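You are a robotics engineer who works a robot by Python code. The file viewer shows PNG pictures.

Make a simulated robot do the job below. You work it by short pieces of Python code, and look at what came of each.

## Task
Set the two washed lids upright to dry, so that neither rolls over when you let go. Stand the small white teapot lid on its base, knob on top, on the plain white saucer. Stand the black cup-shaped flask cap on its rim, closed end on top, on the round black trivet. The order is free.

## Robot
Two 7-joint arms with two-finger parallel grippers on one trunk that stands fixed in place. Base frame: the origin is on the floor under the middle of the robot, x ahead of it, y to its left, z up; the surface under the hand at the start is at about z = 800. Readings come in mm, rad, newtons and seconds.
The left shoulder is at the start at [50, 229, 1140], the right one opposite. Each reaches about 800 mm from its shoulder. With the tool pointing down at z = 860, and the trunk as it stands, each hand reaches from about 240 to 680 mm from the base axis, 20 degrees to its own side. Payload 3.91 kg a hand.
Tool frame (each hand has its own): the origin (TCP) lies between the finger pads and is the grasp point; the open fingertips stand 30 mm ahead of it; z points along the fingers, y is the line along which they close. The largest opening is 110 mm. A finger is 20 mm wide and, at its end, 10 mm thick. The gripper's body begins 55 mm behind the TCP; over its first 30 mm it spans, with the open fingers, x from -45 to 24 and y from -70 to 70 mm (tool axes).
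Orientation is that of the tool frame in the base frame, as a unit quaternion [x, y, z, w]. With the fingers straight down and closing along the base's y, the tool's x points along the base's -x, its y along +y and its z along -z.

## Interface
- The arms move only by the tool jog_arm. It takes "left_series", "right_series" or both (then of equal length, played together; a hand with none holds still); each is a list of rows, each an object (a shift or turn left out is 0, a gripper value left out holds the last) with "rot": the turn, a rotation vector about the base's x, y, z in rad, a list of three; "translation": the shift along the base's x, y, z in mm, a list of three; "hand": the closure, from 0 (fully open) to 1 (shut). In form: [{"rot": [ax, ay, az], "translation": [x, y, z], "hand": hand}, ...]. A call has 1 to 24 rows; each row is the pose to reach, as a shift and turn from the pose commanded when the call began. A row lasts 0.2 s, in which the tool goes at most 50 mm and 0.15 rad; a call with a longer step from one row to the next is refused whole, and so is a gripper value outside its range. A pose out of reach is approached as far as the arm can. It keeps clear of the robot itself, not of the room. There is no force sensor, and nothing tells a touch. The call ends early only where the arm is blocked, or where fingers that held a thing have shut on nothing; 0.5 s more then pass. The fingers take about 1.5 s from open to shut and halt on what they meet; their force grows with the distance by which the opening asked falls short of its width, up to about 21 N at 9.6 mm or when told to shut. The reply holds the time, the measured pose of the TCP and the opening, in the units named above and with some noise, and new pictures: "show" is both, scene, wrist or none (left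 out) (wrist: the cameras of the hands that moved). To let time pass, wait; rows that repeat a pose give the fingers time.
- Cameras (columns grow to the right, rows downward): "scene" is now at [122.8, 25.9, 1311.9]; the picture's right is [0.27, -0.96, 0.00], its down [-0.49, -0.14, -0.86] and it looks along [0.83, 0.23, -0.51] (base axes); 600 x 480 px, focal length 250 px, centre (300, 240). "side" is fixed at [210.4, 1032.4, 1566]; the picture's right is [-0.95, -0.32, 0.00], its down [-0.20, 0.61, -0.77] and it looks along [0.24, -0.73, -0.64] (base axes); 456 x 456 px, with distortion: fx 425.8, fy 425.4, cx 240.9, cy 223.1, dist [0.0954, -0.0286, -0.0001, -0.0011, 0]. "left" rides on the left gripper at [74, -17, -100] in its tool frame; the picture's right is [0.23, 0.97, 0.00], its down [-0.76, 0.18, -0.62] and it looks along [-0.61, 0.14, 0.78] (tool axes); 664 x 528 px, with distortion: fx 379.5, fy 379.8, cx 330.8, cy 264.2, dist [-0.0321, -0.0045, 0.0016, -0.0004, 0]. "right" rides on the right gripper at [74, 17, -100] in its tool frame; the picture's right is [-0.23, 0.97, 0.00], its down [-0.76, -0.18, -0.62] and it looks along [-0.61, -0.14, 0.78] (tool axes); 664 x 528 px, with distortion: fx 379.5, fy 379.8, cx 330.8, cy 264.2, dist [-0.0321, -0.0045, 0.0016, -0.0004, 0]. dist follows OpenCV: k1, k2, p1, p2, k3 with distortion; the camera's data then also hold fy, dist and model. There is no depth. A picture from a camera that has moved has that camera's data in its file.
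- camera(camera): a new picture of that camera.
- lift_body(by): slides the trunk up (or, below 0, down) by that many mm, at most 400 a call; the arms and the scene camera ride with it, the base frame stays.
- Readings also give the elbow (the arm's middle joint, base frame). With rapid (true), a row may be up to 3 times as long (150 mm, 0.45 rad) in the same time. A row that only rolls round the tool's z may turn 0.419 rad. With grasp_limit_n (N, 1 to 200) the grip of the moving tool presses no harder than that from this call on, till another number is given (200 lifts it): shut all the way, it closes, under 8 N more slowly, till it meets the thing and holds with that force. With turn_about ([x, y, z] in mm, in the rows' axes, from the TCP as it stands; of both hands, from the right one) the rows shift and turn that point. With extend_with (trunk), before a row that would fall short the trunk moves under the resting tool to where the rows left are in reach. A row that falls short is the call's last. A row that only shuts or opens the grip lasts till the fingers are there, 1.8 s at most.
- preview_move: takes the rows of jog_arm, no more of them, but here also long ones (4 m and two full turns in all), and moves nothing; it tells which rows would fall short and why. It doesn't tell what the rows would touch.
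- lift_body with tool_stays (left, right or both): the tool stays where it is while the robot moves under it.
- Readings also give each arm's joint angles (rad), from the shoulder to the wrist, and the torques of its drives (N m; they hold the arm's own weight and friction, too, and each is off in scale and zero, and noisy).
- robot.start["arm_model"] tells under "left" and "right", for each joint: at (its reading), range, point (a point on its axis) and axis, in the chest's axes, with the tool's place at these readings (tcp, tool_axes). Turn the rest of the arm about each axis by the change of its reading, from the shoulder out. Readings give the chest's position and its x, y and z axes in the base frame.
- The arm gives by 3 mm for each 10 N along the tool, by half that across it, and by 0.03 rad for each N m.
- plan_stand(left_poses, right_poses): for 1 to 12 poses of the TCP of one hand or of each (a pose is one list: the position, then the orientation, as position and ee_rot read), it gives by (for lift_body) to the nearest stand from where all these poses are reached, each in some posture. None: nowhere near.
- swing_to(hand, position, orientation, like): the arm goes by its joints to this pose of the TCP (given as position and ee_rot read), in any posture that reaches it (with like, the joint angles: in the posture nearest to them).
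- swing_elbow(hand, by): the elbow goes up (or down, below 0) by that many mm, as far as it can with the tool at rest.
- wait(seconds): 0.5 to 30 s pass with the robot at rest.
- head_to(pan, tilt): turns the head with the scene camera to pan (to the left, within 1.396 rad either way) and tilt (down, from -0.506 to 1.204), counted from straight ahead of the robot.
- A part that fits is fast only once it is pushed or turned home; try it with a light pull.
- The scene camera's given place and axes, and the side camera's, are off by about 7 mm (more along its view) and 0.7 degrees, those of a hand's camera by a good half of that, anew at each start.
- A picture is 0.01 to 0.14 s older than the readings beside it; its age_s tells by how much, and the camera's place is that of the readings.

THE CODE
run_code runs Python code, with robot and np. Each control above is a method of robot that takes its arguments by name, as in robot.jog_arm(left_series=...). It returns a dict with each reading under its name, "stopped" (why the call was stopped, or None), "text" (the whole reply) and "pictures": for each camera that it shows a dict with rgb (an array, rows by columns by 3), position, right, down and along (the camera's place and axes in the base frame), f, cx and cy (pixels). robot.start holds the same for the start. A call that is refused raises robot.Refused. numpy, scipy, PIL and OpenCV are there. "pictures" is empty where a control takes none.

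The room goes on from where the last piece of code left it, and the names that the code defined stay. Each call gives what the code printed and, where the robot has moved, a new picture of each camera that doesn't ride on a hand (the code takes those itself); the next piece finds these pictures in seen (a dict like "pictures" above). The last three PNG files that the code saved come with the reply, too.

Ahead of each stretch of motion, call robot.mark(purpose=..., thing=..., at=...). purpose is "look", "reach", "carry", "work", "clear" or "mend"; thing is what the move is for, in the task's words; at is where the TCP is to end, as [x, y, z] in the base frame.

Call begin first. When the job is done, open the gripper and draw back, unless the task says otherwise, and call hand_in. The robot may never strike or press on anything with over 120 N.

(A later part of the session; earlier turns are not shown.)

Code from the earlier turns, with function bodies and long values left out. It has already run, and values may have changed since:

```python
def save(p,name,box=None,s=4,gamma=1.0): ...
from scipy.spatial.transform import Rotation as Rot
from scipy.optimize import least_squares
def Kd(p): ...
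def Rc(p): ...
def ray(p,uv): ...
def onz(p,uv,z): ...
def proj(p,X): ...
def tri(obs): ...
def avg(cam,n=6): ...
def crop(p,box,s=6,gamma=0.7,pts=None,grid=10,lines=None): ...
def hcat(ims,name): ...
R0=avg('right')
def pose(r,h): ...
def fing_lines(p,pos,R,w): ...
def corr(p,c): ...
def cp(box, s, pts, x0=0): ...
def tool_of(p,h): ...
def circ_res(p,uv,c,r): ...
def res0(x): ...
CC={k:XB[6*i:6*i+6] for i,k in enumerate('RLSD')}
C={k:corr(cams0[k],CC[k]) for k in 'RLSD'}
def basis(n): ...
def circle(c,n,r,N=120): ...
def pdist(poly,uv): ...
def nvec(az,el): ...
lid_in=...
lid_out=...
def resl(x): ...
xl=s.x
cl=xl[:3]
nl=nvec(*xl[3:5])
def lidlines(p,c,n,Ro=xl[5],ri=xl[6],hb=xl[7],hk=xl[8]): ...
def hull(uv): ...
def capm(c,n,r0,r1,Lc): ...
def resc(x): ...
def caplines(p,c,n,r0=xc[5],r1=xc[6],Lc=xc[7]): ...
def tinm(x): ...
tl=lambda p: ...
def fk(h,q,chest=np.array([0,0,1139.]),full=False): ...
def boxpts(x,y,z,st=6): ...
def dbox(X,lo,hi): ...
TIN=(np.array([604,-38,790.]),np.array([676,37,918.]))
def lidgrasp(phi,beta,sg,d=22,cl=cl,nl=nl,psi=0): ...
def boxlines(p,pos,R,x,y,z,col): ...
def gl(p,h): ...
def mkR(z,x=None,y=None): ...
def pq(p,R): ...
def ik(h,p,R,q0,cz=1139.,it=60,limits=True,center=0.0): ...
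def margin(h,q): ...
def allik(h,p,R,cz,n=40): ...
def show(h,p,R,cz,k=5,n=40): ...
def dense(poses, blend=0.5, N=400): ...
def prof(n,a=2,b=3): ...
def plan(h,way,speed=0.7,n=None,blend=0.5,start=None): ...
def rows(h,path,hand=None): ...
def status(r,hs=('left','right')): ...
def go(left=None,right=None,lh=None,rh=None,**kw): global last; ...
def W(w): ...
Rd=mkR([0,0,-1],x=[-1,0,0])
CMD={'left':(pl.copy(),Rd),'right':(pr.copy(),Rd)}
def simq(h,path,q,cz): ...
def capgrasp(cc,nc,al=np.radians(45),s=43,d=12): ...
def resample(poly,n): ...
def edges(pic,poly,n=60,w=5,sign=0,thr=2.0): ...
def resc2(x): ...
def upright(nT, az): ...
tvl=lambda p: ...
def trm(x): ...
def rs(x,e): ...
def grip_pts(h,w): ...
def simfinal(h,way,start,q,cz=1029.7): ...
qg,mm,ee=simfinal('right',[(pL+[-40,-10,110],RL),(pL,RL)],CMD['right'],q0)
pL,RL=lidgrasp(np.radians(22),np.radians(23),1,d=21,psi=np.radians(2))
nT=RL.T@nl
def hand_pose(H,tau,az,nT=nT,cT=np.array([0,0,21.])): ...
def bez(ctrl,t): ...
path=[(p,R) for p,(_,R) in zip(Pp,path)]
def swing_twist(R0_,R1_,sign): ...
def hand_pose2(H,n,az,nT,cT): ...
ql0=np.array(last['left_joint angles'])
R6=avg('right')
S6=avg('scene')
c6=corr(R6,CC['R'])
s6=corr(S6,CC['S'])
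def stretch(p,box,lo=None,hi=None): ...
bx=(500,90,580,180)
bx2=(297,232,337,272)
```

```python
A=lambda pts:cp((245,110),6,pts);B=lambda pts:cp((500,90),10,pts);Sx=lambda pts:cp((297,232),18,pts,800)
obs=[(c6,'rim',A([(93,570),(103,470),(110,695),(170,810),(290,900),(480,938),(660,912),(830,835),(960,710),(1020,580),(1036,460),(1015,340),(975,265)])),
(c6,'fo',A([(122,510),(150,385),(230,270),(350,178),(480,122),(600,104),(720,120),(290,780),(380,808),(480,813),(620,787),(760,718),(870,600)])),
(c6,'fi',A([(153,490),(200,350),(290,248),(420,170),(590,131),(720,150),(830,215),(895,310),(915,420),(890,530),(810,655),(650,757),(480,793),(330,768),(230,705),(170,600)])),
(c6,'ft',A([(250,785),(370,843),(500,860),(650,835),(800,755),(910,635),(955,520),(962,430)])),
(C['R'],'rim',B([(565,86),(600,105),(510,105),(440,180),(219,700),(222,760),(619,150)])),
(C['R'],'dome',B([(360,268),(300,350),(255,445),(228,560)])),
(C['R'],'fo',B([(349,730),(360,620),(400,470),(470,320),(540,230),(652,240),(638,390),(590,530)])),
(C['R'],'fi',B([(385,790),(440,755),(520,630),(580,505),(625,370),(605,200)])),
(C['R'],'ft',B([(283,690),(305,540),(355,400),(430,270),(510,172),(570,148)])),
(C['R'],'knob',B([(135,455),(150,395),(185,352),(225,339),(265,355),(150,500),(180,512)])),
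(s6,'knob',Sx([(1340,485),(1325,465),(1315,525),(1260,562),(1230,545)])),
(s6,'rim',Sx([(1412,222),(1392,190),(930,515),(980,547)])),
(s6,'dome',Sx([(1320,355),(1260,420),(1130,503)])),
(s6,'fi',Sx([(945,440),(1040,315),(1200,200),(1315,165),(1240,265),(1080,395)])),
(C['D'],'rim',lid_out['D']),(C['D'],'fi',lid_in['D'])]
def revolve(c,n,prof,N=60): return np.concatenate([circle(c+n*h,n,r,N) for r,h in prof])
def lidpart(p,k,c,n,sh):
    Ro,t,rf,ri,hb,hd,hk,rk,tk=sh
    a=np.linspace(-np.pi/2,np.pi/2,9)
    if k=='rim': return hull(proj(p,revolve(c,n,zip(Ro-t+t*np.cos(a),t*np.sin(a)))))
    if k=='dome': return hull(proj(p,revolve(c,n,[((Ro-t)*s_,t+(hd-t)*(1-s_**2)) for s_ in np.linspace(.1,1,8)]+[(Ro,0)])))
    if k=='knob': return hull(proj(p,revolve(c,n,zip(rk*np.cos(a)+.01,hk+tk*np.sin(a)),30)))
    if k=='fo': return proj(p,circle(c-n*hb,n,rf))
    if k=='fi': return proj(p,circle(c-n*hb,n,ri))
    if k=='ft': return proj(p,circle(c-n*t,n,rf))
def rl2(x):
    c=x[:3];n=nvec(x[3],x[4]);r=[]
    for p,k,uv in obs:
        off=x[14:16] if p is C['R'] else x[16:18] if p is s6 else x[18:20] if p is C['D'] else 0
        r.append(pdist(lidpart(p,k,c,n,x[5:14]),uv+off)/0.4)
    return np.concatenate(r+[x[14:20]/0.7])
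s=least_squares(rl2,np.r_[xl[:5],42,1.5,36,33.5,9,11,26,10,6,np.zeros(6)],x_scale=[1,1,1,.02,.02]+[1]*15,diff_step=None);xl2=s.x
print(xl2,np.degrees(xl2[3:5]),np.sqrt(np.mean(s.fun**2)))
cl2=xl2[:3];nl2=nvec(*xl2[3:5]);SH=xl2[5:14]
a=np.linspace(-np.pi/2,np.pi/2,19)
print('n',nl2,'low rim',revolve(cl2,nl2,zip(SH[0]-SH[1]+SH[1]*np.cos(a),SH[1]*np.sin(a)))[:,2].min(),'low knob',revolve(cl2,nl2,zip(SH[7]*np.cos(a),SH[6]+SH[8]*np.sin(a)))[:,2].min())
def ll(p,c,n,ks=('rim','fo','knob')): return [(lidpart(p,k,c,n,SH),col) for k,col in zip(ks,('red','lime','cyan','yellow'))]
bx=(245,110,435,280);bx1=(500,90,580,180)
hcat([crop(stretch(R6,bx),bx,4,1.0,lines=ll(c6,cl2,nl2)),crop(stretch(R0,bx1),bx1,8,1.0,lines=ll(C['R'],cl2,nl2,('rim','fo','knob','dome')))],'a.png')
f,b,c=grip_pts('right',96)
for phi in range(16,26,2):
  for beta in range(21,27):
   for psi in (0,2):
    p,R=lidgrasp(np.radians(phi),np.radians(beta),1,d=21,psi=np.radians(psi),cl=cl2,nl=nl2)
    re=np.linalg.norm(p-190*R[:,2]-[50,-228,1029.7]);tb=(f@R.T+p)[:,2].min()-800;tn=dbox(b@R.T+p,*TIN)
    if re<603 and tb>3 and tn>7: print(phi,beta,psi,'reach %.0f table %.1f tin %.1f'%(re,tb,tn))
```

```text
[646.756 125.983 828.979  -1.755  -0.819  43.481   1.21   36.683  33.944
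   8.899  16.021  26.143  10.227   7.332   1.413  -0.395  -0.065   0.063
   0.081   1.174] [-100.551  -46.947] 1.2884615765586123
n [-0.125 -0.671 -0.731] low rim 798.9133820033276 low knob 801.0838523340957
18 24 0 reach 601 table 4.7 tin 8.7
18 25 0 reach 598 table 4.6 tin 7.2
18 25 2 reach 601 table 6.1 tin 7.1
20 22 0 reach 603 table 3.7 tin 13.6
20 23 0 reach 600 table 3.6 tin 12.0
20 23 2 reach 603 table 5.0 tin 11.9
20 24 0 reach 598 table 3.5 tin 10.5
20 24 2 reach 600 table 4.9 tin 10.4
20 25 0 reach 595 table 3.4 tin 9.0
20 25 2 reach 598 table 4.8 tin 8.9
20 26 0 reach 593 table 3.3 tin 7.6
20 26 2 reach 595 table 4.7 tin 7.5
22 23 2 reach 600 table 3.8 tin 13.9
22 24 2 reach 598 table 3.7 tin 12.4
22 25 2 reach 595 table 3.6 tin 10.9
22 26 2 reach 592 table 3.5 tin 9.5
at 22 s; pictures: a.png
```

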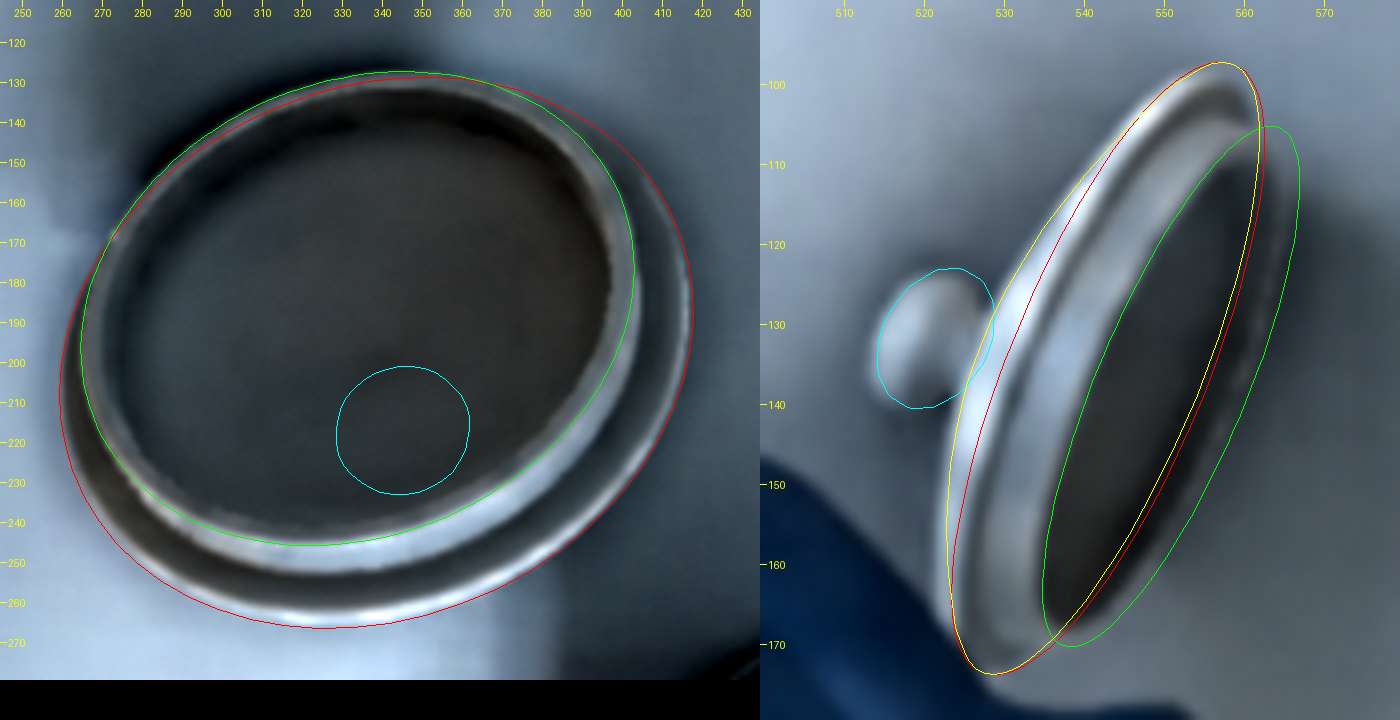

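```python
pL,RL=lidgrasp(np.radians(20),np.radians(24),1,d=21.5,psi=np.radians(1),cl=cl2,nl=nl2)
path=plan('right',[(pL+[-0.5,0.5,0.3],RL)],speed=0.3);n=len(path)
ws=np.r_[np.full(n-3,104.),101,98,98]
for (p,R),w in zip(path,ws):
    f,b,c=grip_pts('right',w);F=f@R.T+p
    print(np.round(p),'tin %.0f table %.0f lid %.1f'%(dbox(b@R.T+p,*TIN),F[:,2].min()-800,np.linalg.norm(F[:,None]-circle(cl2,nl2,43.5),axis=2).min()))
print(robot.preview_move(right_series=rows('right',path))['text'])
r=go(right=path,rh=W(ws))
R7=avg('right');S7=avg('scene');D7=avg('side')
c7=corr(R7,CC['R']);s7=corr(S7,CC['S']);pm,Rm=tool_of(R7,'right');print(pm-pL,Rm.T@(cl2-pm),Rm.T@nl2)
hcat([crop(R7,(120,60,580,380),2,0.6,grid=20,lines=ll(c7,cl2,nl2)),crop(S7,(280,160,400,290),5,0.6,lines=ll(s7,cl2,nl2))],'a.png')
```

```text
[627. 124. 907.] tin 36 table 62 lid 37.0
[629. 123. 898.] tin 30 table 53 lid 29.2
[632. 123. 884.] tin 23 table 39 lid 18.3
[634. 122. 870.] tin 18 table 25 lid 10.2
[636. 121. 859.] tin 14 table 15 lid 7.0
[638. 121. 852.] tin 11 table 8 lid 5.2
[639. 121. 848.] tin 11 table 5 lid 5.2
every row is in reach
t 23.8 stopped None chest [0.1, 0.9, 1029.7]
right [636.7 119.3 848.6] err [-1.814 -1.239  0.164] [ 0.003 -0.001  0.001] w 97.9 
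  q [1.525, -0.246, -1.508, 0.552, -1.726, 1.105, -0.351] tau [16.62, -0.68, 3.58, 0.94, -0.1, -0.54, 0.12] elbow [344.1, -134.4, 1017.9]
[-2.457 -0.4   -0.096] [ 1.107  2.059 22.408] [-0.908  0.019  0.418]
at 24 s; pictures: scene, side, a.png
```

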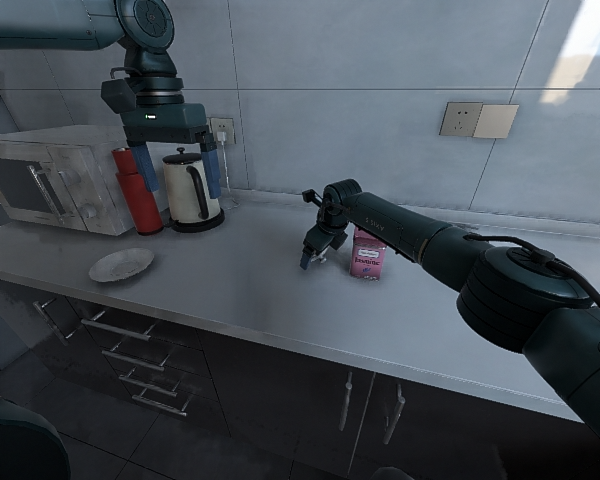

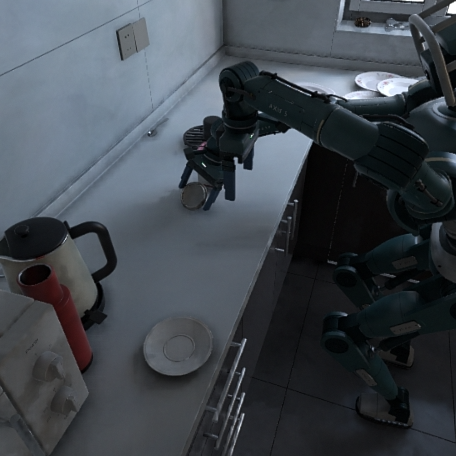

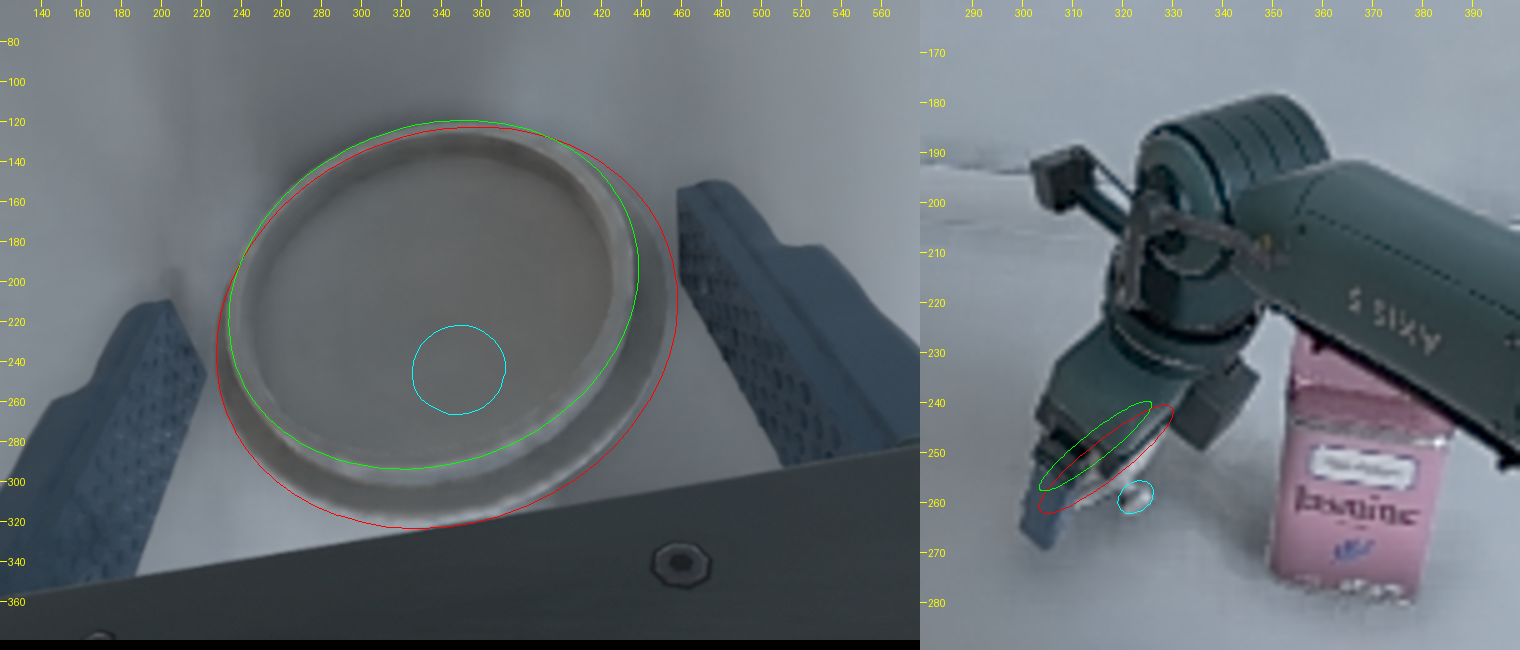

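```python
pc=(CMD['right'][0]+1.3*RL[:,1]+0.8*RL[:,2],RL)
r=go(right=[pc,pc],rh=[W(93),1.0],grasp_limit_n=15)
R8=avg('right');S8=avg('scene')
c8=corr(R8,CC['R']);s8=corr(S8,CC['S']);pm,Rm=tool_of(R8,'right');print(pm-pL,Rm.T@(cl2-pm),Rm.T@nl2)
hcat([crop(R8,(120,60,580,380),2,0.6,grid=20,lines=ll(c8,cl2,nl2)),crop(S8,(280,160,400,290),5,0.6,lines=ll(s8,cl2,nl2))],'a.png')
```

```text
t 25.2 stopped None chest [0.1, 0.8, 1029.7]
right [639.7 120.5 847. ] err [-0.241  0.298 -1.01 ] [ 0.003 -0.001  0.001] w 84.4 
  q [1.525, -0.257, -1.506, 0.529, -1.724, 1.103, -0.363] tau [16.82, -1.18, 3.64, 1.2, -0.03, -0.55, 0.03] elbow [345.6, -131.0, 1014.4]
[-0.438 -1.658 -1.511] [ 2.087  0.003 20.777] [-0.909  0.019  0.417]
at 25 s; pictures: scene, side, a.png
```

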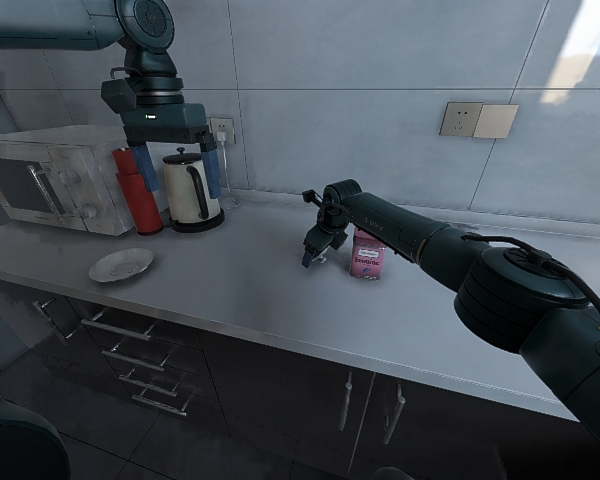

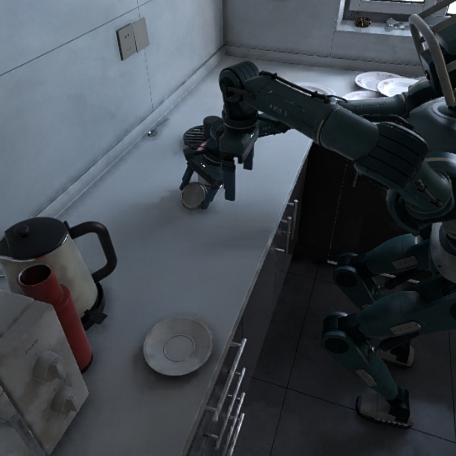

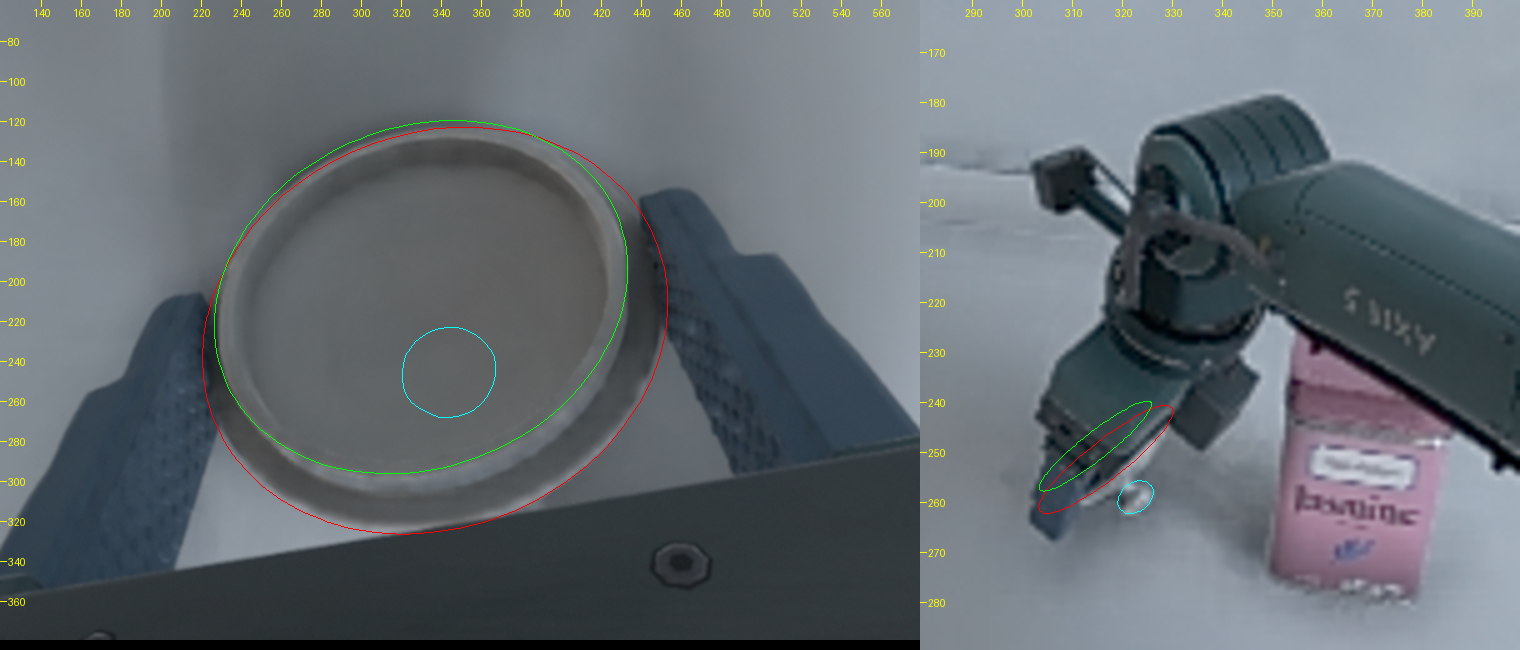

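```python
pm,Rm=tool_of(R8,'right');nT=Rm.T@nl2;cT=np.array([0.8,0,21.])
print('table edge',onz(C['S'],[(200,350),(400,405)],800),onz(C['D'],[(235,320),(290,185)],800))
print('flask top',tri([(C['S'],(136,188)),(C['D'],(36,274))]),'kettle knob',tri([(C['S'],(188.5,184)),(C['D'],(22,228))]))
H=np.array([520,175,975.]);nH=np.array([-0.3,0.65,1.]);nH/=np.linalg.norm(nH)
ph,Rh=hand_pose2(H,nH,np.radians(88),nT,cT);print(ph,Rh)
lift=(CMD['right'][0]-55*RL[:,2]+35*RL[:,0]+[-5,0,0],RL);print(lift[0])
fn,sw,tw=swing_twist(RL,Rh,1);print(sw,tw)
N=32;u=prof(N,3,4)
Pp=bez([CMD['right'][0],CMD['right'][0]+[-30,25,130],ph+[45,10,25],ph],u)
ur=np.r_[np.zeros(3),prof(N-3,3,4)]
pathR=[(p,fn(t)) for p,t in zip(Pp,ur)]
f,b,c=grip_pts('right',85);G=np.r_[f,b,c,circle(cT,nT,44),cT+nT*33+np.zeros((1,3))];q=np.array(last['right_joint angles']);prev=CMD['right']
for p,R in pathR:
    X=G@R.T+p;q,e=ik('right',p,R,q,1029.7);pts=fk('right',q,np.array([0,0,1029.7]),True)[2]
    print(np.round(p),'step %.0f %.3f'%(np.linalg.norm(p-prev[0]),Rot.from_matrix(R@prev[1].T).magnitude()),'tin %.0f low %.0f'%(dbox(X,*TIN),X[:,2].min()),'reach %.0f'%np.linalg.norm(p-190*R[:,2]-[50,-228,1029.7]),np.round(q,2),np.round(pts[3]),np.round(pts[5]));prev=(p,R)
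r=robot.preview_move(right_series=rows('right',pathR[1::2]));print(r)
```

```text
table edge [[392.521 335.122 800.   ]
 [390.241 -91.93  800.   ]] [[397.73  482.586 800.   ]
 [402.772 -66.439 800.   ]]
flask top (array([ 669.299,  677.23 , 1050.231]), [array([-0.1,  0.3]), array([-0.3, -0.5])]) kettle knob (array([ 778.474,  580.452, 1036.938]), [array([ 0.2, -0.4]), array([0.5, 0.7])])
[519.061 154.269 978.315] [[ 0.264 -0.964  0.035]
 [-0.126  0.001  0.992]
 [-0.956 -0.267 -0.121]]
[626.391 135.091 910.901]
1.1648649006013774 2.7830474696225687
[639. 121. 851.] step 4 0.000 tin 11 low 803 reach 599 [ 1.53 -0.26 -1.5   0.53 -1.72  1.11 -0.36] [ 344. -130. 1020.] [ 570.   68. 1021.]
[638. 122. 858.] step 7 0.000 tin 14 low 810 reach 598 [ 1.55 -0.26 -1.5   0.54 -1.72  1.12 -0.35] [ 345. -131. 1024.] [ 569.   70. 1027.]
[635. 124. 868.] step 10 0.000 tin 19 low 819 reach 597 [ 1.56 -0.25 -1.5   0.56 -1.72  1.14 -0.34] [ 345. -132. 1029.] [ 566.   72. 1037.]
[632. 127. 880.] step 13 0.030 tin 24 low 832 reach 595 [ 1.58 -0.24 -1.49  0.59 -1.71  1.15 -0.29] [ 346. -136. 1034.] [ 563.   72. 1049.]
[628. 129. 891.] step 12 0.059 tin 29 low 845 reach 592 [ 1.59 -0.22 -1.47  0.63 -1.7   1.16 -0.22] [ 348. -142. 1038.] [ 560.   70. 1059.]
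[625. 132. 902.] step 12 0.089 tin 33 low 857 reach 588 [ 1.6  -0.19 -1.45  0.68 -1.69  1.15 -0.13] [ 350. -150. 1041.] [ 557.   67. 1068.]
[621. 134. 912.] step 11 0.118 tin 38 low 867 reach 584 [ 1.6  -0.16 -1.43  0.73 -1.68  1.14 -0.02] [ 352. -159. 1042.] [ 555.   61. 1075.]
[617. 136. 921.] step 10 0.118 tin 39 low 876 reach 580 [ 1.6  -0.14 -1.4   0.78 -1.67  1.13  0.1 ] [ 354. -167. 1042.] [ 553.   55. 1081.]
[613. 138. 930.] step 10 0.118 tin 41 low 885 reach 575 [ 1.6  -0.11 -1.38  0.82 -1.66  1.12  0.21] [ 356. -175. 1042.] [ 550.   50. 1086.]
[609. 140. 938.] step 9 0.118 tin 42 low 894 reach 571 [ 1.59 -0.09 -1.36  0.86 -1.65  1.1   0.32] [ 357. -183. 1040.] [ 548.   44. 1090.]
[605. 142. 945.] step 9 0.118 tin 44 low 899 reach 567 [ 1.58 -0.06 -1.33  0.9  -1.64  1.09  0.42] [ 358. -190. 1039.] [ 546.   39. 1093.]
[601. 144. 952.] step 8 0.118 tin 47 low 902 reach 563 [ 1.57 -0.04 -1.31  0.93 -1.62  1.07  0.53] [ 359. -196. 1036.] [ 544.   33. 1095.]
[597. 146. 958.] step 8 0.118 tin 52 low 905 reach 559 [ 1.56 -0.02 -1.29  0.97 -1.61  1.05  0.63] [ 360. -202. 1033.] [ 542.   28. 1096.]
[593. 148. 963.] step 7 0.118 tin 56 low 908 reach 555 [ 1.55 -0.01 -1.27  1.   -1.6   1.03  0.74] [ 360. -208. 1029.] [ 540.   23. 1097.]
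[588. 149. 968.] step 7 0.118 tin 60 low 910 reach 551 [ 1.53  0.01 -1.25  1.03 -1.58  1.02  0.84] [ 360. -214. 1025.] [ 537.   18. 1096.]
[584. 151. 972.] step 6 0.118 tin 62 low 913 reach 547 [ 1.52  0.03 -1.23  1.06 -1.57  0.99  0.94] [ 360. -219. 1020.] [ 536.   14. 1095.]
[580. 152. 976.] step 6 0.118 tin 62 low 915 reach 543 [ 1.5   0.04 -1.21  1.09 -1.56  0.97  1.03] [ 360. -224. 1014.] [ 534.    9. 1093.]
[575. 153. 979.] step 6 0.118 tin 62 low 918 reach 539 [ 1.48  0.06 -1.19  1.12 -1.54  0.95  1.13] [ 360. -228. 1008.] [ 532.    5. 1090.]
[571. 154. 982.] step 5 0.118 tin 65 low 921 reach 535 [ 1.46  0.07 -1.17  1.14 -1.52  0.93  1.22] [ 359. -233. 1002.] [ 530.    0. 1086.]
[566. 155. 984.] step 5 0.118 tin 69 low 922 reach 531 [ 1.43  0.08 -1.15  1.17 -1.51  0.91  1.31] [ 359. -237.  995.] [ 528.   -4. 1081.]
[561. 156. 985.] step 5 0.118 tin 64 low 924 reach 527 [ 1.41  0.09 -1.14  1.19 -1.49  0.89  1.4 ] [ 358. -240.  988.] [ 526.   -7. 1076.]
[557. 156. 986.] step 5 0.118 tin 53 low 926 reach 524 [ 1.38  0.11 -1.12  1.22 -1.47  0.86  1.48] [ 356. -244.  980.] [ 525.  -11. 1070.]
[552. 157. 987.] step 5 0.118 tin 42 low 928 reach 520 [ 1.36  0.11 -1.1   1.24 -1.44  0.84  1.56] [ 355. -247.  972.] [ 523.  -15. 1064.]
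[547. 157. 987.] step 5 0.118 tin 34 low 931 reach 517 [ 1.33  0.12 -1.09  1.26 -1.42  0.82  1.64] [ 353. -250.  964.] [ 521.  -18. 1056.]
[543. 157. 987.] step 5 0.118 tin 31 low 934 reach 514 [ 1.3   0.13 -1.07  1.28 -1.39  0.8   1.71] [ 351. -252.  955.] [ 520.  -21. 1048.]
[538. 157. 986.] step 5 0.118 tin 26 low 924 reach 511 [ 1.27  0.14 -1.05  1.29 -1.36  0.78  1.78] [ 348. -254.  947.] [ 518.  -24. 1040.]
[533. 156. 984.] step 5 0.118 tin 31 low 914 reach 508 [ 1.24  0.14 -1.04  1.31 -1.33  0.77  1.84] [ 345. -256.  937.] [ 516.  -27. 1031.]
[529. 156. 983.] step 5 0.118 tin 43 low 904 reach 506 [ 1.2   0.15 -1.02  1.32 -1.29  0.75  1.9 ] [ 342. -257.  928.] [ 515.  -30. 1022.]
[525. 155. 981.] step 4 0.095 tin 54 low 897 reach 504 [ 1.18  0.15 -1.01  1.33 -1.26  0.74  1.94] [ 339. -258.  921.] [ 514.  -32. 1014.]
[522. 155. 980.] step 3 0.071 tin 62 low 893 reach 503 [ 1.16  0.15 -1.    1.34 -1.23  0.74  1.97] [ 337. -259.  915.] [ 513.  -33. 1008.]
[520. 154. 979.] step 2 0.047 tin 68 low 890 reach 503 [ 1.14  0.15 -0.99  1.34 -1.21  0.74  1.99] [ 336. -259.  911.] [ 512.  -34. 1003.]
[519. 154. 978.] step 1 0.024 tin 67 low 889 reach 502 [ 1.13  0.15 -0.99  1.34 -1.21  0.73  2.  ] [ 335. -259.  909.] [ 512.  -34. 1001.]
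{'stopped': None, 'text': 'every row is in reach', 'every row is in reach': '', 'pictures': {}}
at 25 s; pictures: scene, side
```

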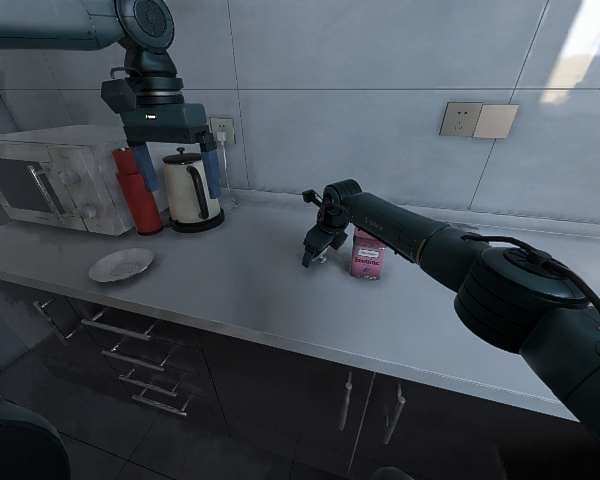

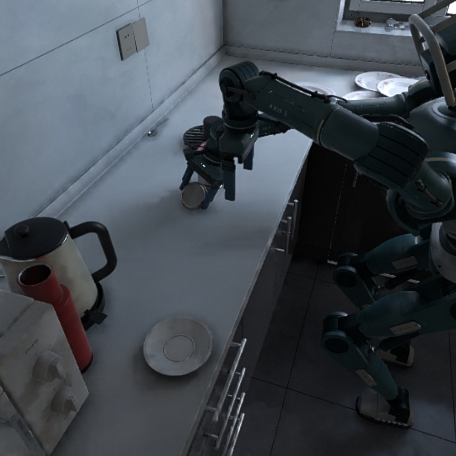

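```python
robot.mark(purpose='carry',thing='white teapot lid',at=[float(v) for v in ph])
lift=(np.array([622,131,908.]),fn(0.04))
r=go(right=plan('right',[lift],n=6))
R9=avg('right',3);S9=avg('scene',3)
c9=corr(R9,CC['R']);s9=corr(S9,CC['S']);pm,Rm=tool_of(R9,'right')
hcat([crop(R9,(120,60,580,380),2,0.6,grid=20,lines=ll(c9,pm+Rm@cT,Rm@nT)),crop(S9,(270,130,400,280),4.5,0.6,lines=ll(s9,pm+Rm@cT,Rm@nT))],'a.png')
N=24;u=prof(N,1,3)
Pp=bez([lift[0],lift[0]+[-30,20,70],ph+[15,10,25],ph],u)
pathR=[(p,fn(0.04+0.96*t)) for p,t in zip(Pp,u)]
RK=mkR(-nH,y=[nH[0],nH[1],0]);pK=H+nH*49;pS=H+nH*92
uL=np.r_[np.zeros(8),prof(N-8,4,5)]
PL=bez([CMD['left'][0],pS+nH*45,pS],uL);rvL=Rot.from_matrix(RK@CMD['left'][1].T).as_rotvec()
pathL=[(p,Rot.from_rotvec(rvL*t).as_matrix()@CMD['left'][1]) for p,t in zip(PL,uL)];wL=110+(44-110)*uL
from scipy.spatial import cKDTree
q=np.array(last['right_joint angles']);ql=np.array(last['left_joint angles']);prev=CMD['right']
for (p,R),(p2,R2_),w in zip(pathR,pathL,wL):
    X=G@R.T+p;q,e=ik('right',p,R,q,1029.7);ql,e2=ik('left',p2,R2_,ql,1029.7);Y=np.concatenate(grip_pts('left',w))@R2_.T+p2
    print(np.round(p),'step %.3f'%(Rot.from_matrix(R@prev[1].T).magnitude()),'tin %.0f hands %.0f'%(dbox(X,*TIN),cKDTree(X).query(Y)[0].min()),np.round(q,2),np.round(ql,2));prev=(p,R)
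print(robot.preview_move(right_series=rows('right',pathR),left_series=rows('left',pathL,W(wL)))['text'])
RS=Rot.from_rotvec([0,0,np.radians(30)]).as_matrix()@Rd
print(robot.preview_move(right_series=rows('right',pathR[1::2]+[pathR[-1]]*4),left_series=rows('left',pathL[1::2]+[(pK,RK),(pS,RK),(np.array([483,588,900.]),RS),(np.array([483,588,864.]),RS)],W(44)))['text'])
```

```text
t 26.8 stopped None chest [0.1, 0.8, 1029.7]
right [623.  130.7 908.4] err [ 1.  -0.3  0.4] [-0.001  0.006 -0.005] w 84.4 
  q [1.62, -0.208, -1.459, 0.667, -1.691, 1.182, -0.171] tau [17.49, -0.34, 5.01, 0.11, -0.05, -0.46, 0.01] elbow [348.3, -144.2, 1047.8]
[620. 132. 913.] step 0.066 tin 40 hands 144 [ 1.62 -0.18 -1.45  0.72 -1.69  1.17 -0.1 ] [-0.47  2.38  0.69  1.53  2.27 -1.64  0.45]
[615. 135. 922.] step 0.132 tin 45 hands 142 [ 1.62 -0.15 -1.42  0.77 -1.68  1.15  0.03] [-0.47  2.38  0.69  1.53  2.27 -1.64  0.45]
[611. 138. 930.] step 0.132 tin 46 hands 142 [ 1.61 -0.12 -1.4   0.83 -1.67  1.14  0.16] [-0.47  2.38  0.69  1.53  2.27 -1.64  0.45]
[606. 140. 938.] step 0.132 tin 46 hands 142 [ 1.6  -0.09 -1.37  0.87 -1.66  1.12  0.28] [-0.47  2.38  0.69  1.53  2.27 -1.64  0.45]
[601. 142. 945.] step 0.132 tin 47 hands 139 [ 1.59 -0.06 -1.35  0.92 -1.65  1.1   0.41] [-0.47  2.38  0.69  1.53  2.27 -1.64  0.45]
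[595. 144. 952.] step 0.132 tin 50 hands 132 [ 1.58 -0.04 -1.33  0.97 -1.64  1.08  0.53] [-0.47  2.38  0.69  1.53  2.27 -1.64  0.45]
[590. 147. 958.] step 0.132 tin 55 hands 127 [ 1.57 -0.01 -1.3   1.01 -1.62  1.06  0.65] [-0.47  2.38  0.69  1.53  2.27 -1.64  0.45]
[584. 148. 964.] step 0.132 tin 59 hands 123 [ 1.55  0.01 -1.28  1.05 -1.61  1.04  0.77] [-0.47  2.38  0.69  1.53  2.27 -1.64  0.45]
[579. 150. 969.] step 0.132 tin 63 hands 119 [ 1.53  0.03 -1.26  1.09 -1.6   1.01  0.88] [-0.47  2.38  0.7   1.52  2.28 -1.64  0.46]
[573. 152. 973.] step 0.132 tin 66 hands 114 [ 1.51  0.05 -1.24  1.12 -1.59  0.99  1.  ] [-0.48  2.39  0.7   1.51  2.3  -1.63  0.47]
[568. 153. 977.] step 0.132 tin 66 hands 108 [ 1.49  0.07 -1.22  1.16 -1.58  0.96  1.11] [-0.49  2.39  0.71  1.5   2.32 -1.61  0.49]
[562. 154. 980.] step 0.132 tin 69 hands 99 [ 1.47  0.08 -1.19  1.19 -1.56  0.94  1.21] [-0.5   2.4   0.72  1.49  2.35 -1.58  0.52]
[557. 156. 983.] step 0.132 tin 74 hands 89 [ 1.44  0.1  -1.17  1.22 -1.54  0.91  1.32] [-0.52  2.4   0.74  1.48  2.38 -1.55  0.56]
[552. 156. 985.] step 0.132 tin 69 hands 82 [ 1.42  0.11 -1.15  1.25 -1.52  0.88  1.41] [-0.53  2.4   0.75  1.48  2.41 -1.5   0.6 ]
[547. 157. 987.] step 0.132 tin 59 hands 75 [ 1.39  0.12 -1.14  1.27 -1.5   0.86  1.51] [-0.55  2.39  0.76  1.48  2.44 -1.46  0.63]
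[542. 157. 987.] step 0.132 tin 47 hands 70 [ 1.36  0.13 -1.12  1.29 -1.48  0.83  1.6 ] [-0.56  2.38  0.76  1.49  2.46 -1.41  0.67]
[537. 158. 988.] step 0.132 tin 42 hands 65 [ 1.33  0.14 -1.1   1.31 -1.45  0.81  1.68] [-0.57  2.37  0.77  1.51  2.48 -1.36  0.71]
[533. 158. 987.] step 0.132 tin 37 hands 61 [ 1.29  0.15 -1.08  1.33 -1.42  0.79  1.75] [-0.58  2.35  0.77  1.53  2.49 -1.3   0.74]
[529. 157. 986.] step 0.132 tin 33 hands 53 [ 1.26  0.15 -1.06  1.34 -1.38  0.77  1.82] [-0.58  2.33  0.77  1.55  2.51 -1.24  0.77]
[526. 157. 985.] step 0.132 tin 40 hands 47 [ 1.22  0.15 -1.04  1.35 -1.34  0.75  1.88] [-0.59  2.31  0.77  1.58  2.52 -1.19  0.8 ]
[523. 156. 983.] step 0.132 tin 52 hands 42 [ 1.19  0.15 -1.01  1.35 -1.29  0.74  1.94] [-0.6   2.3   0.77  1.6   2.52 -1.14  0.82]
[521. 155. 981.] step 0.099 tin 61 hands 39 [ 1.16  0.15 -1.    1.35 -1.25  0.74  1.97] [-0.6   2.28  0.77  1.61  2.52 -1.11  0.83]
[520. 155. 979.] step 0.066 tin 67 hands 37 [ 1.14  0.15 -0.99  1.35 -1.23  0.74  2.  ] [-0.6   2.27  0.77  1.63  2.52 -1.09  0.84]
[519. 154. 978.] step 0.033 tin 67 hands 36 [ 1.13  0.15 -0.98  1.34 -1.21  0.74  2.01] [-0.61  2.27  0.77  1.63  2.53 -1.08  0.85]
every row is in reach
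every row is in reach
at 27 s; pictures: scene, side, a.png
```

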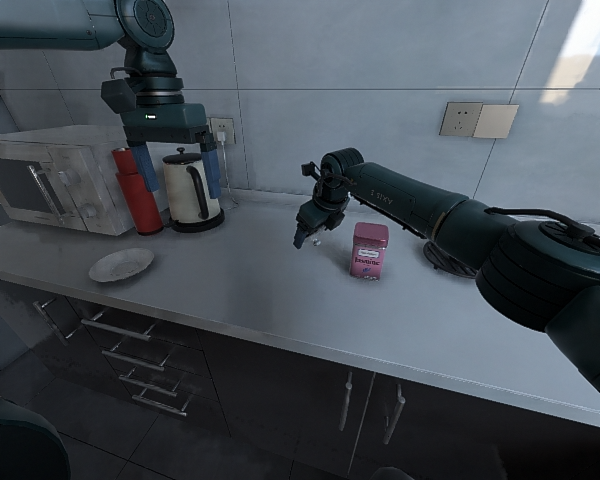

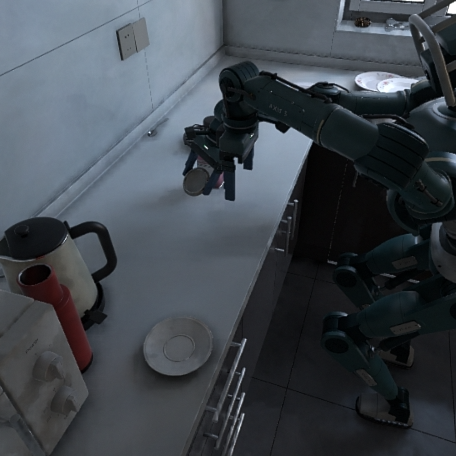

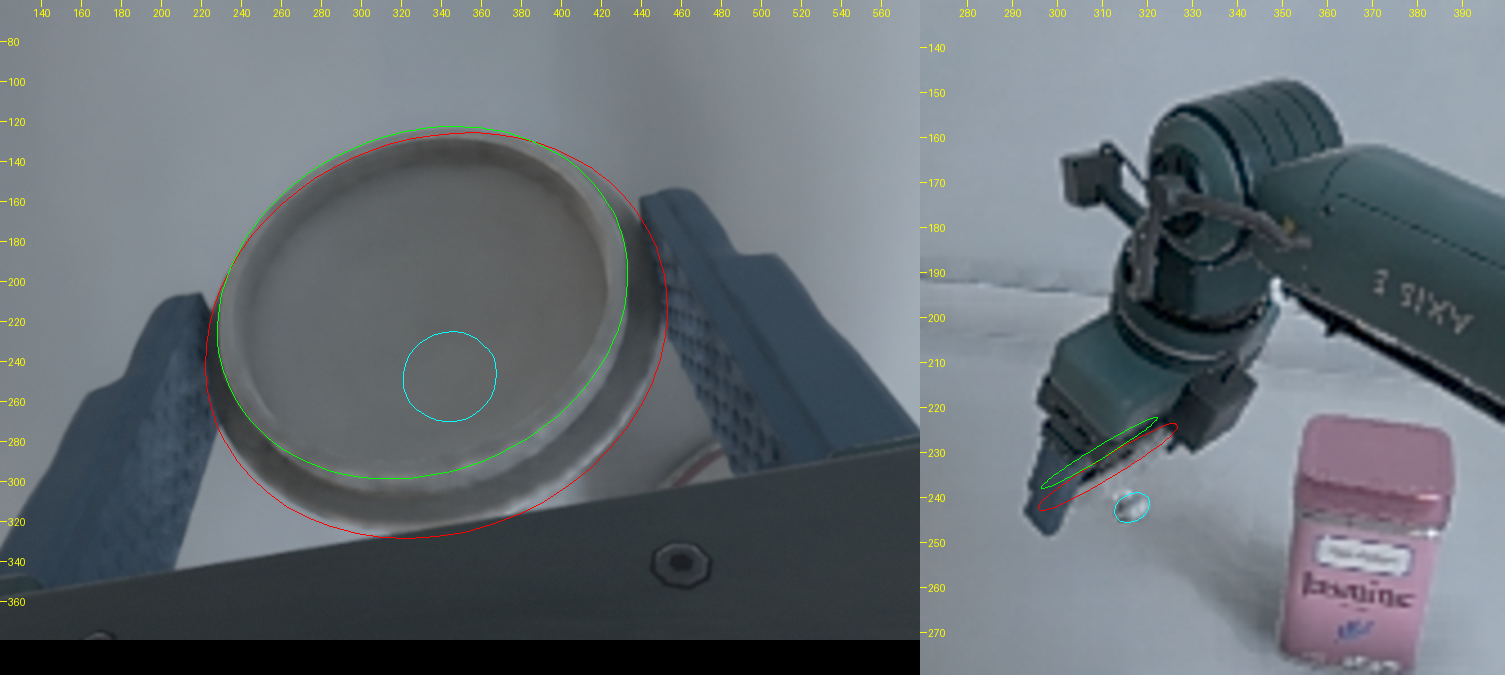

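```python
r=go(right=pathR,left=pathL,lh=W(wL))
R10=avg('right');S10=avg('scene');L10=avg('left');D10=avg('side')
c10=corr(R10,CC['R']);s10=corr(S10,CC['S']);l10=corr(L10,CC['L']);d10=corr(D10,CC['D']);pm,Rm=tool_of(R10,'right')
cH=pm+Rm@cT;nHm=Rm@nT
hcat([crop(R10,(120,60,580,380),1.6,0.6,grid=20,lines=ll(c10,cH,nHm)),crop(S10,(190,100,340,230),5,0.6,lines=ll(s10,cH,nHm)+fing_lines(s10,*tool_of(L10,'left'),44))],'a.png')
crop(L10,(120,20,580,380),2.8,0.6,grid=20,lines=ll(l10,cH,nHm)+fing_lines(l10,pm,Rm,84.4)+fing_lines(l10,*tool_of(L10,'left'),44)).save('b.png')
```

```text
t 31.9 stopped None chest [0.1, 0.8, 1029.9]
left [ 497.5  223.5 1050. ] err [-0.058 -0.124  0.193] [ 0.004 -0.003 -0.004] w 44.3 
  q [-0.646, 2.243, 0.838, 1.635, 2.468, -1.098, 0.883] tau [9.62, 5.23, 6.32, -1.77, 0.32, 0.68, 0.04] elbow [182.4, 463.7, 1185.4]
right [520.2 153.8 977.8] err [ 1.139 -0.469 -0.515] [-0.004 -0.     0.003] w 84.4 
  q [1.141, 0.152, -0.997, 1.337, -1.194, 0.735, 1.997] tau [16.05, -1.97, 6.45, 2.91, 0.65, -0.56, 0.01] elbow [337.1, -256.6, 915.0]
at 32 s; pictures: scene, side, a.png, b.png
```

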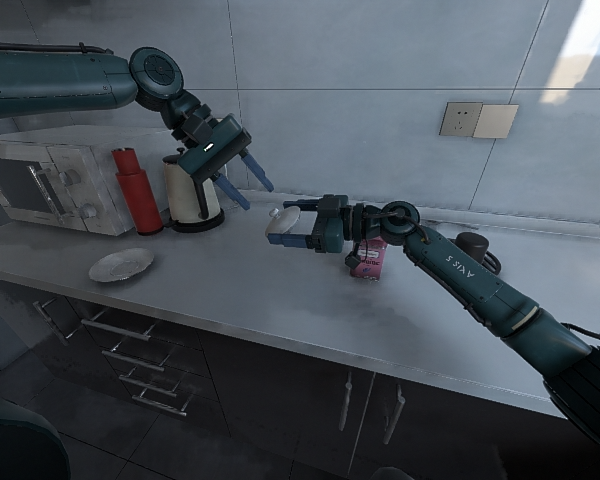

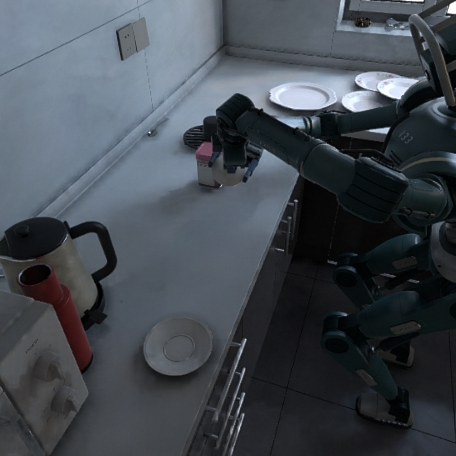

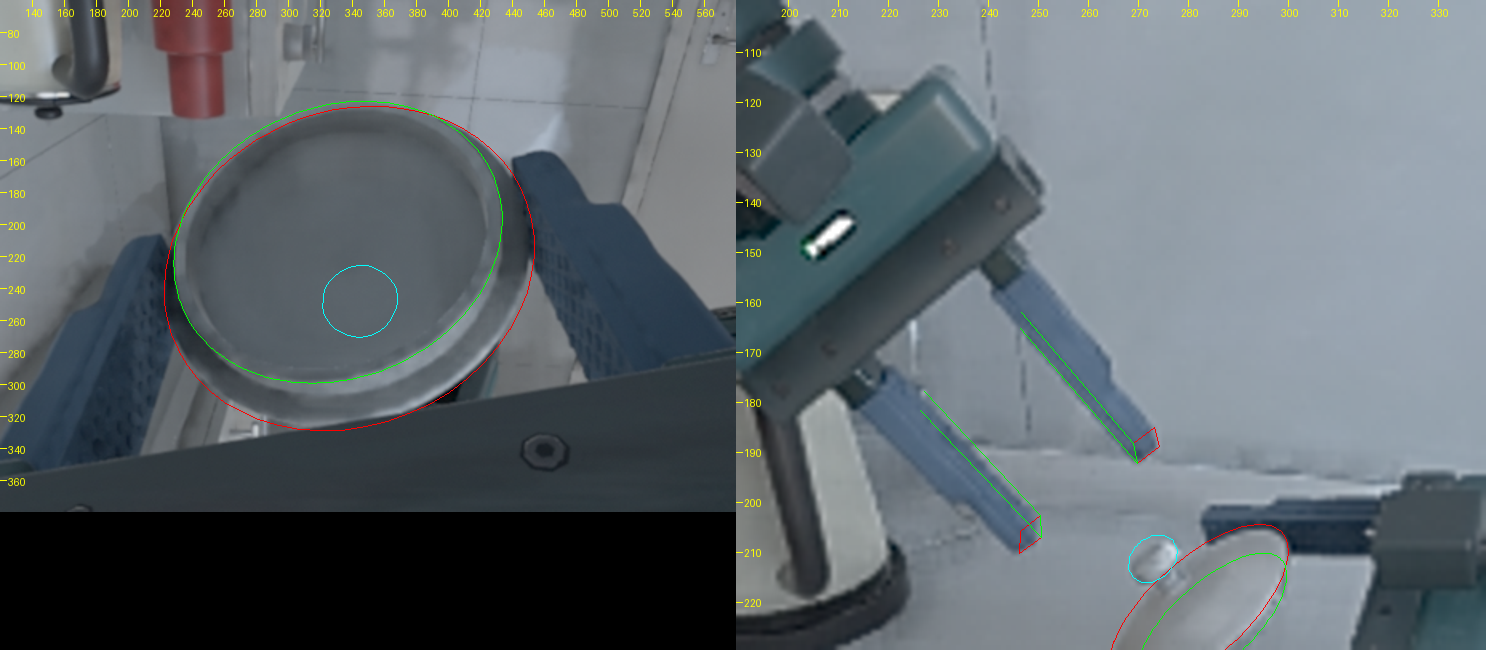

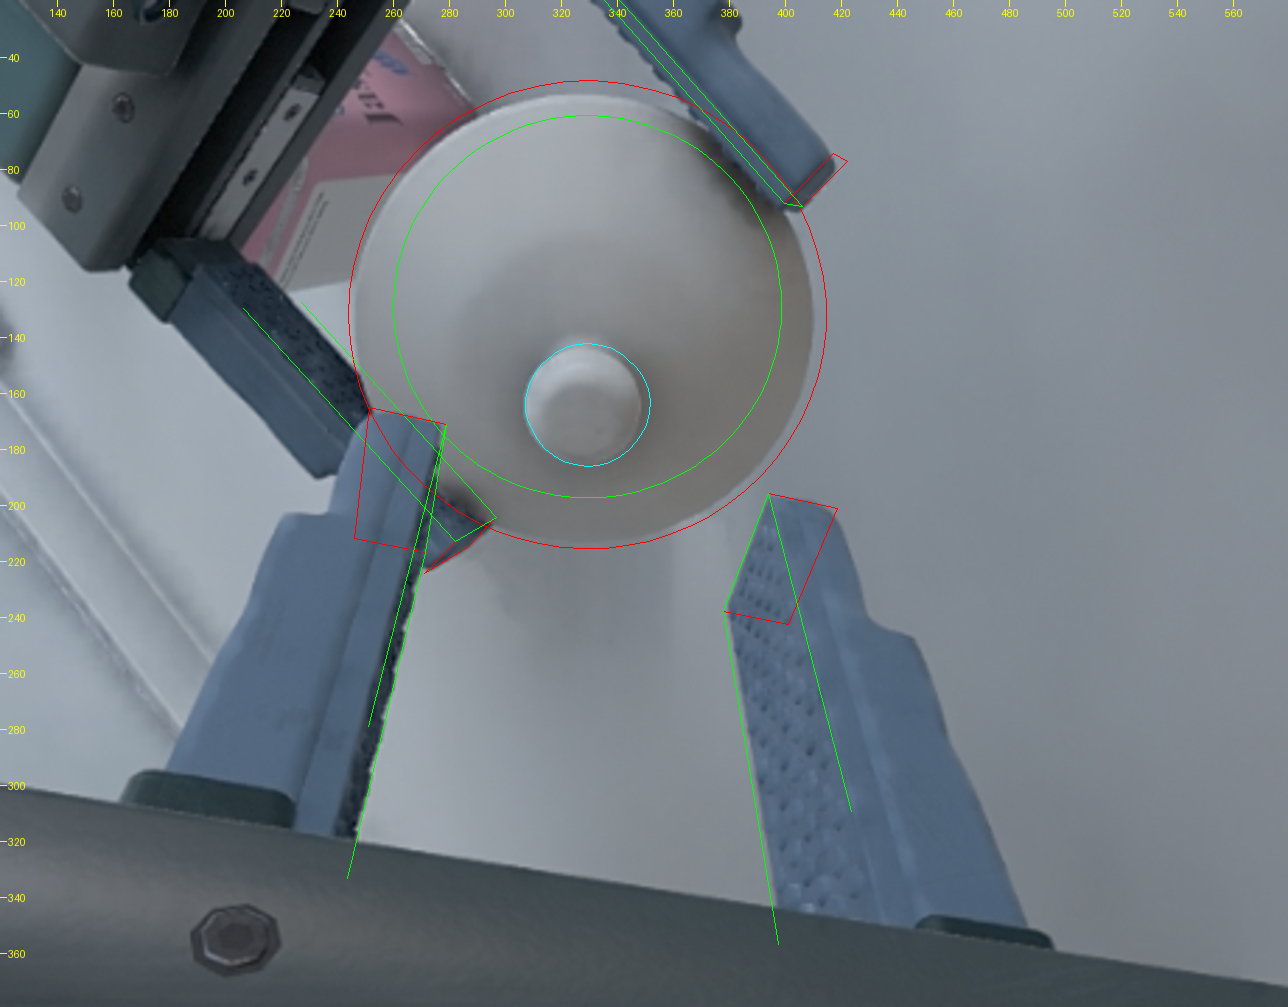

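```python
SH=xl2[5:14]*42.35/xl2[5]
Lp=lambda pts:cp((120,20),2.8,pts)
o10=[(l10,'rim',Lp([(354,320),(368,240),(420,162),(500,110),(585,93),(650,103),(800,240),(814,320),(797,410),(745,482),(670,527),(585,543),(510,532)])),
(l10,'knob',Lp([(524,405),(540,365),(582,346),(622,362),(641,405),(625,446),(584,464),(542,448)]))]
e=edges(R9,lidpart(c9,'fi',tool_of(R9,'right')[0]+tool_of(R9,'right')[1]@cT,tool_of(R9,'right')[1]@nT,xl2[5:14]),60,6,1,2);e=e[e[:,1]<230];print(len(e))
e2=edges(R10,lidpart(c10,'rim',cH,nHm,xl2[5:14]),60,5,0,4);print(len(e2))
bx=(255,195,310,245)
hcat([crop(stretch(S10,bx),bx,14,1.0),crop(R10,(200,100,480,350),3,0.6,pts=np.r_[e,e2],grid=20)],'a.png')
pl_,Rl_=tool_of(L10,'left')
def r10(x):
    c=x[:3];n=nvec(x[3],x[4]);sh=SH.copy();sh[6:9]=x[5:8]
    r=[pdist(lidpart(p,k,c,n,sh),uv)/0.5 for p,k,uv in o10]
    r+=[pdist(lidpart(c10,'fi',c+x[8:11],n,sh),e)/1.5,x[8:11]/1.5,(x[5:8]-SH[6:9])/[0.7,0.7,1],[(Rm.T@n)[1]/0.03]]
    return np.concatenate(r)
s=least_squares(r10,np.r_[cH,np.arctan2(nHm[1],nHm[0]),np.arcsin(nHm[2]),SH[6:9],0,0,0],x_scale=[1,1,1,.02,.02]+[1]*6,loss='soft_l1');x10=s.x
c_=x10[:3];n_=nvec(*x10[3:5]);print(x10,np.sqrt(np.mean(s.fun**2)),c_-cH,n_,nHm)
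K=c_+n_*x10[5];print('knob in left tool',Rl_.T@(K-pl_),'n',Rl_.T@n_,'| in right tool',Rm.T@(c_-pm),Rm.T@n_, 'left meas-cmd',Rl_.T@(pl_-CMD['left'][0]))
print(proj(s10,K))
```

```text
33
49
[521.266 172.542 974.576   1.959   0.953  24.49    9.918   7.834  -0.3
  -2.085  -1.149] 1.000979911000932 [ 1.242 -0.451 -0.646] [-0.219  0.536  0.815] [-0.243  0.534  0.81 ]
knob in left tool [-0.28  -1.984 68.489] n [-0.031  0.    -1.   ] | in right tool [ 1.804 -1.026 20.68 ] [-0.908 -0.005  0.42 ] left meas-cmd [-0.067 -0.385  0.976]
[273.985 211.733]
at 32 s; pictures: a.png
```

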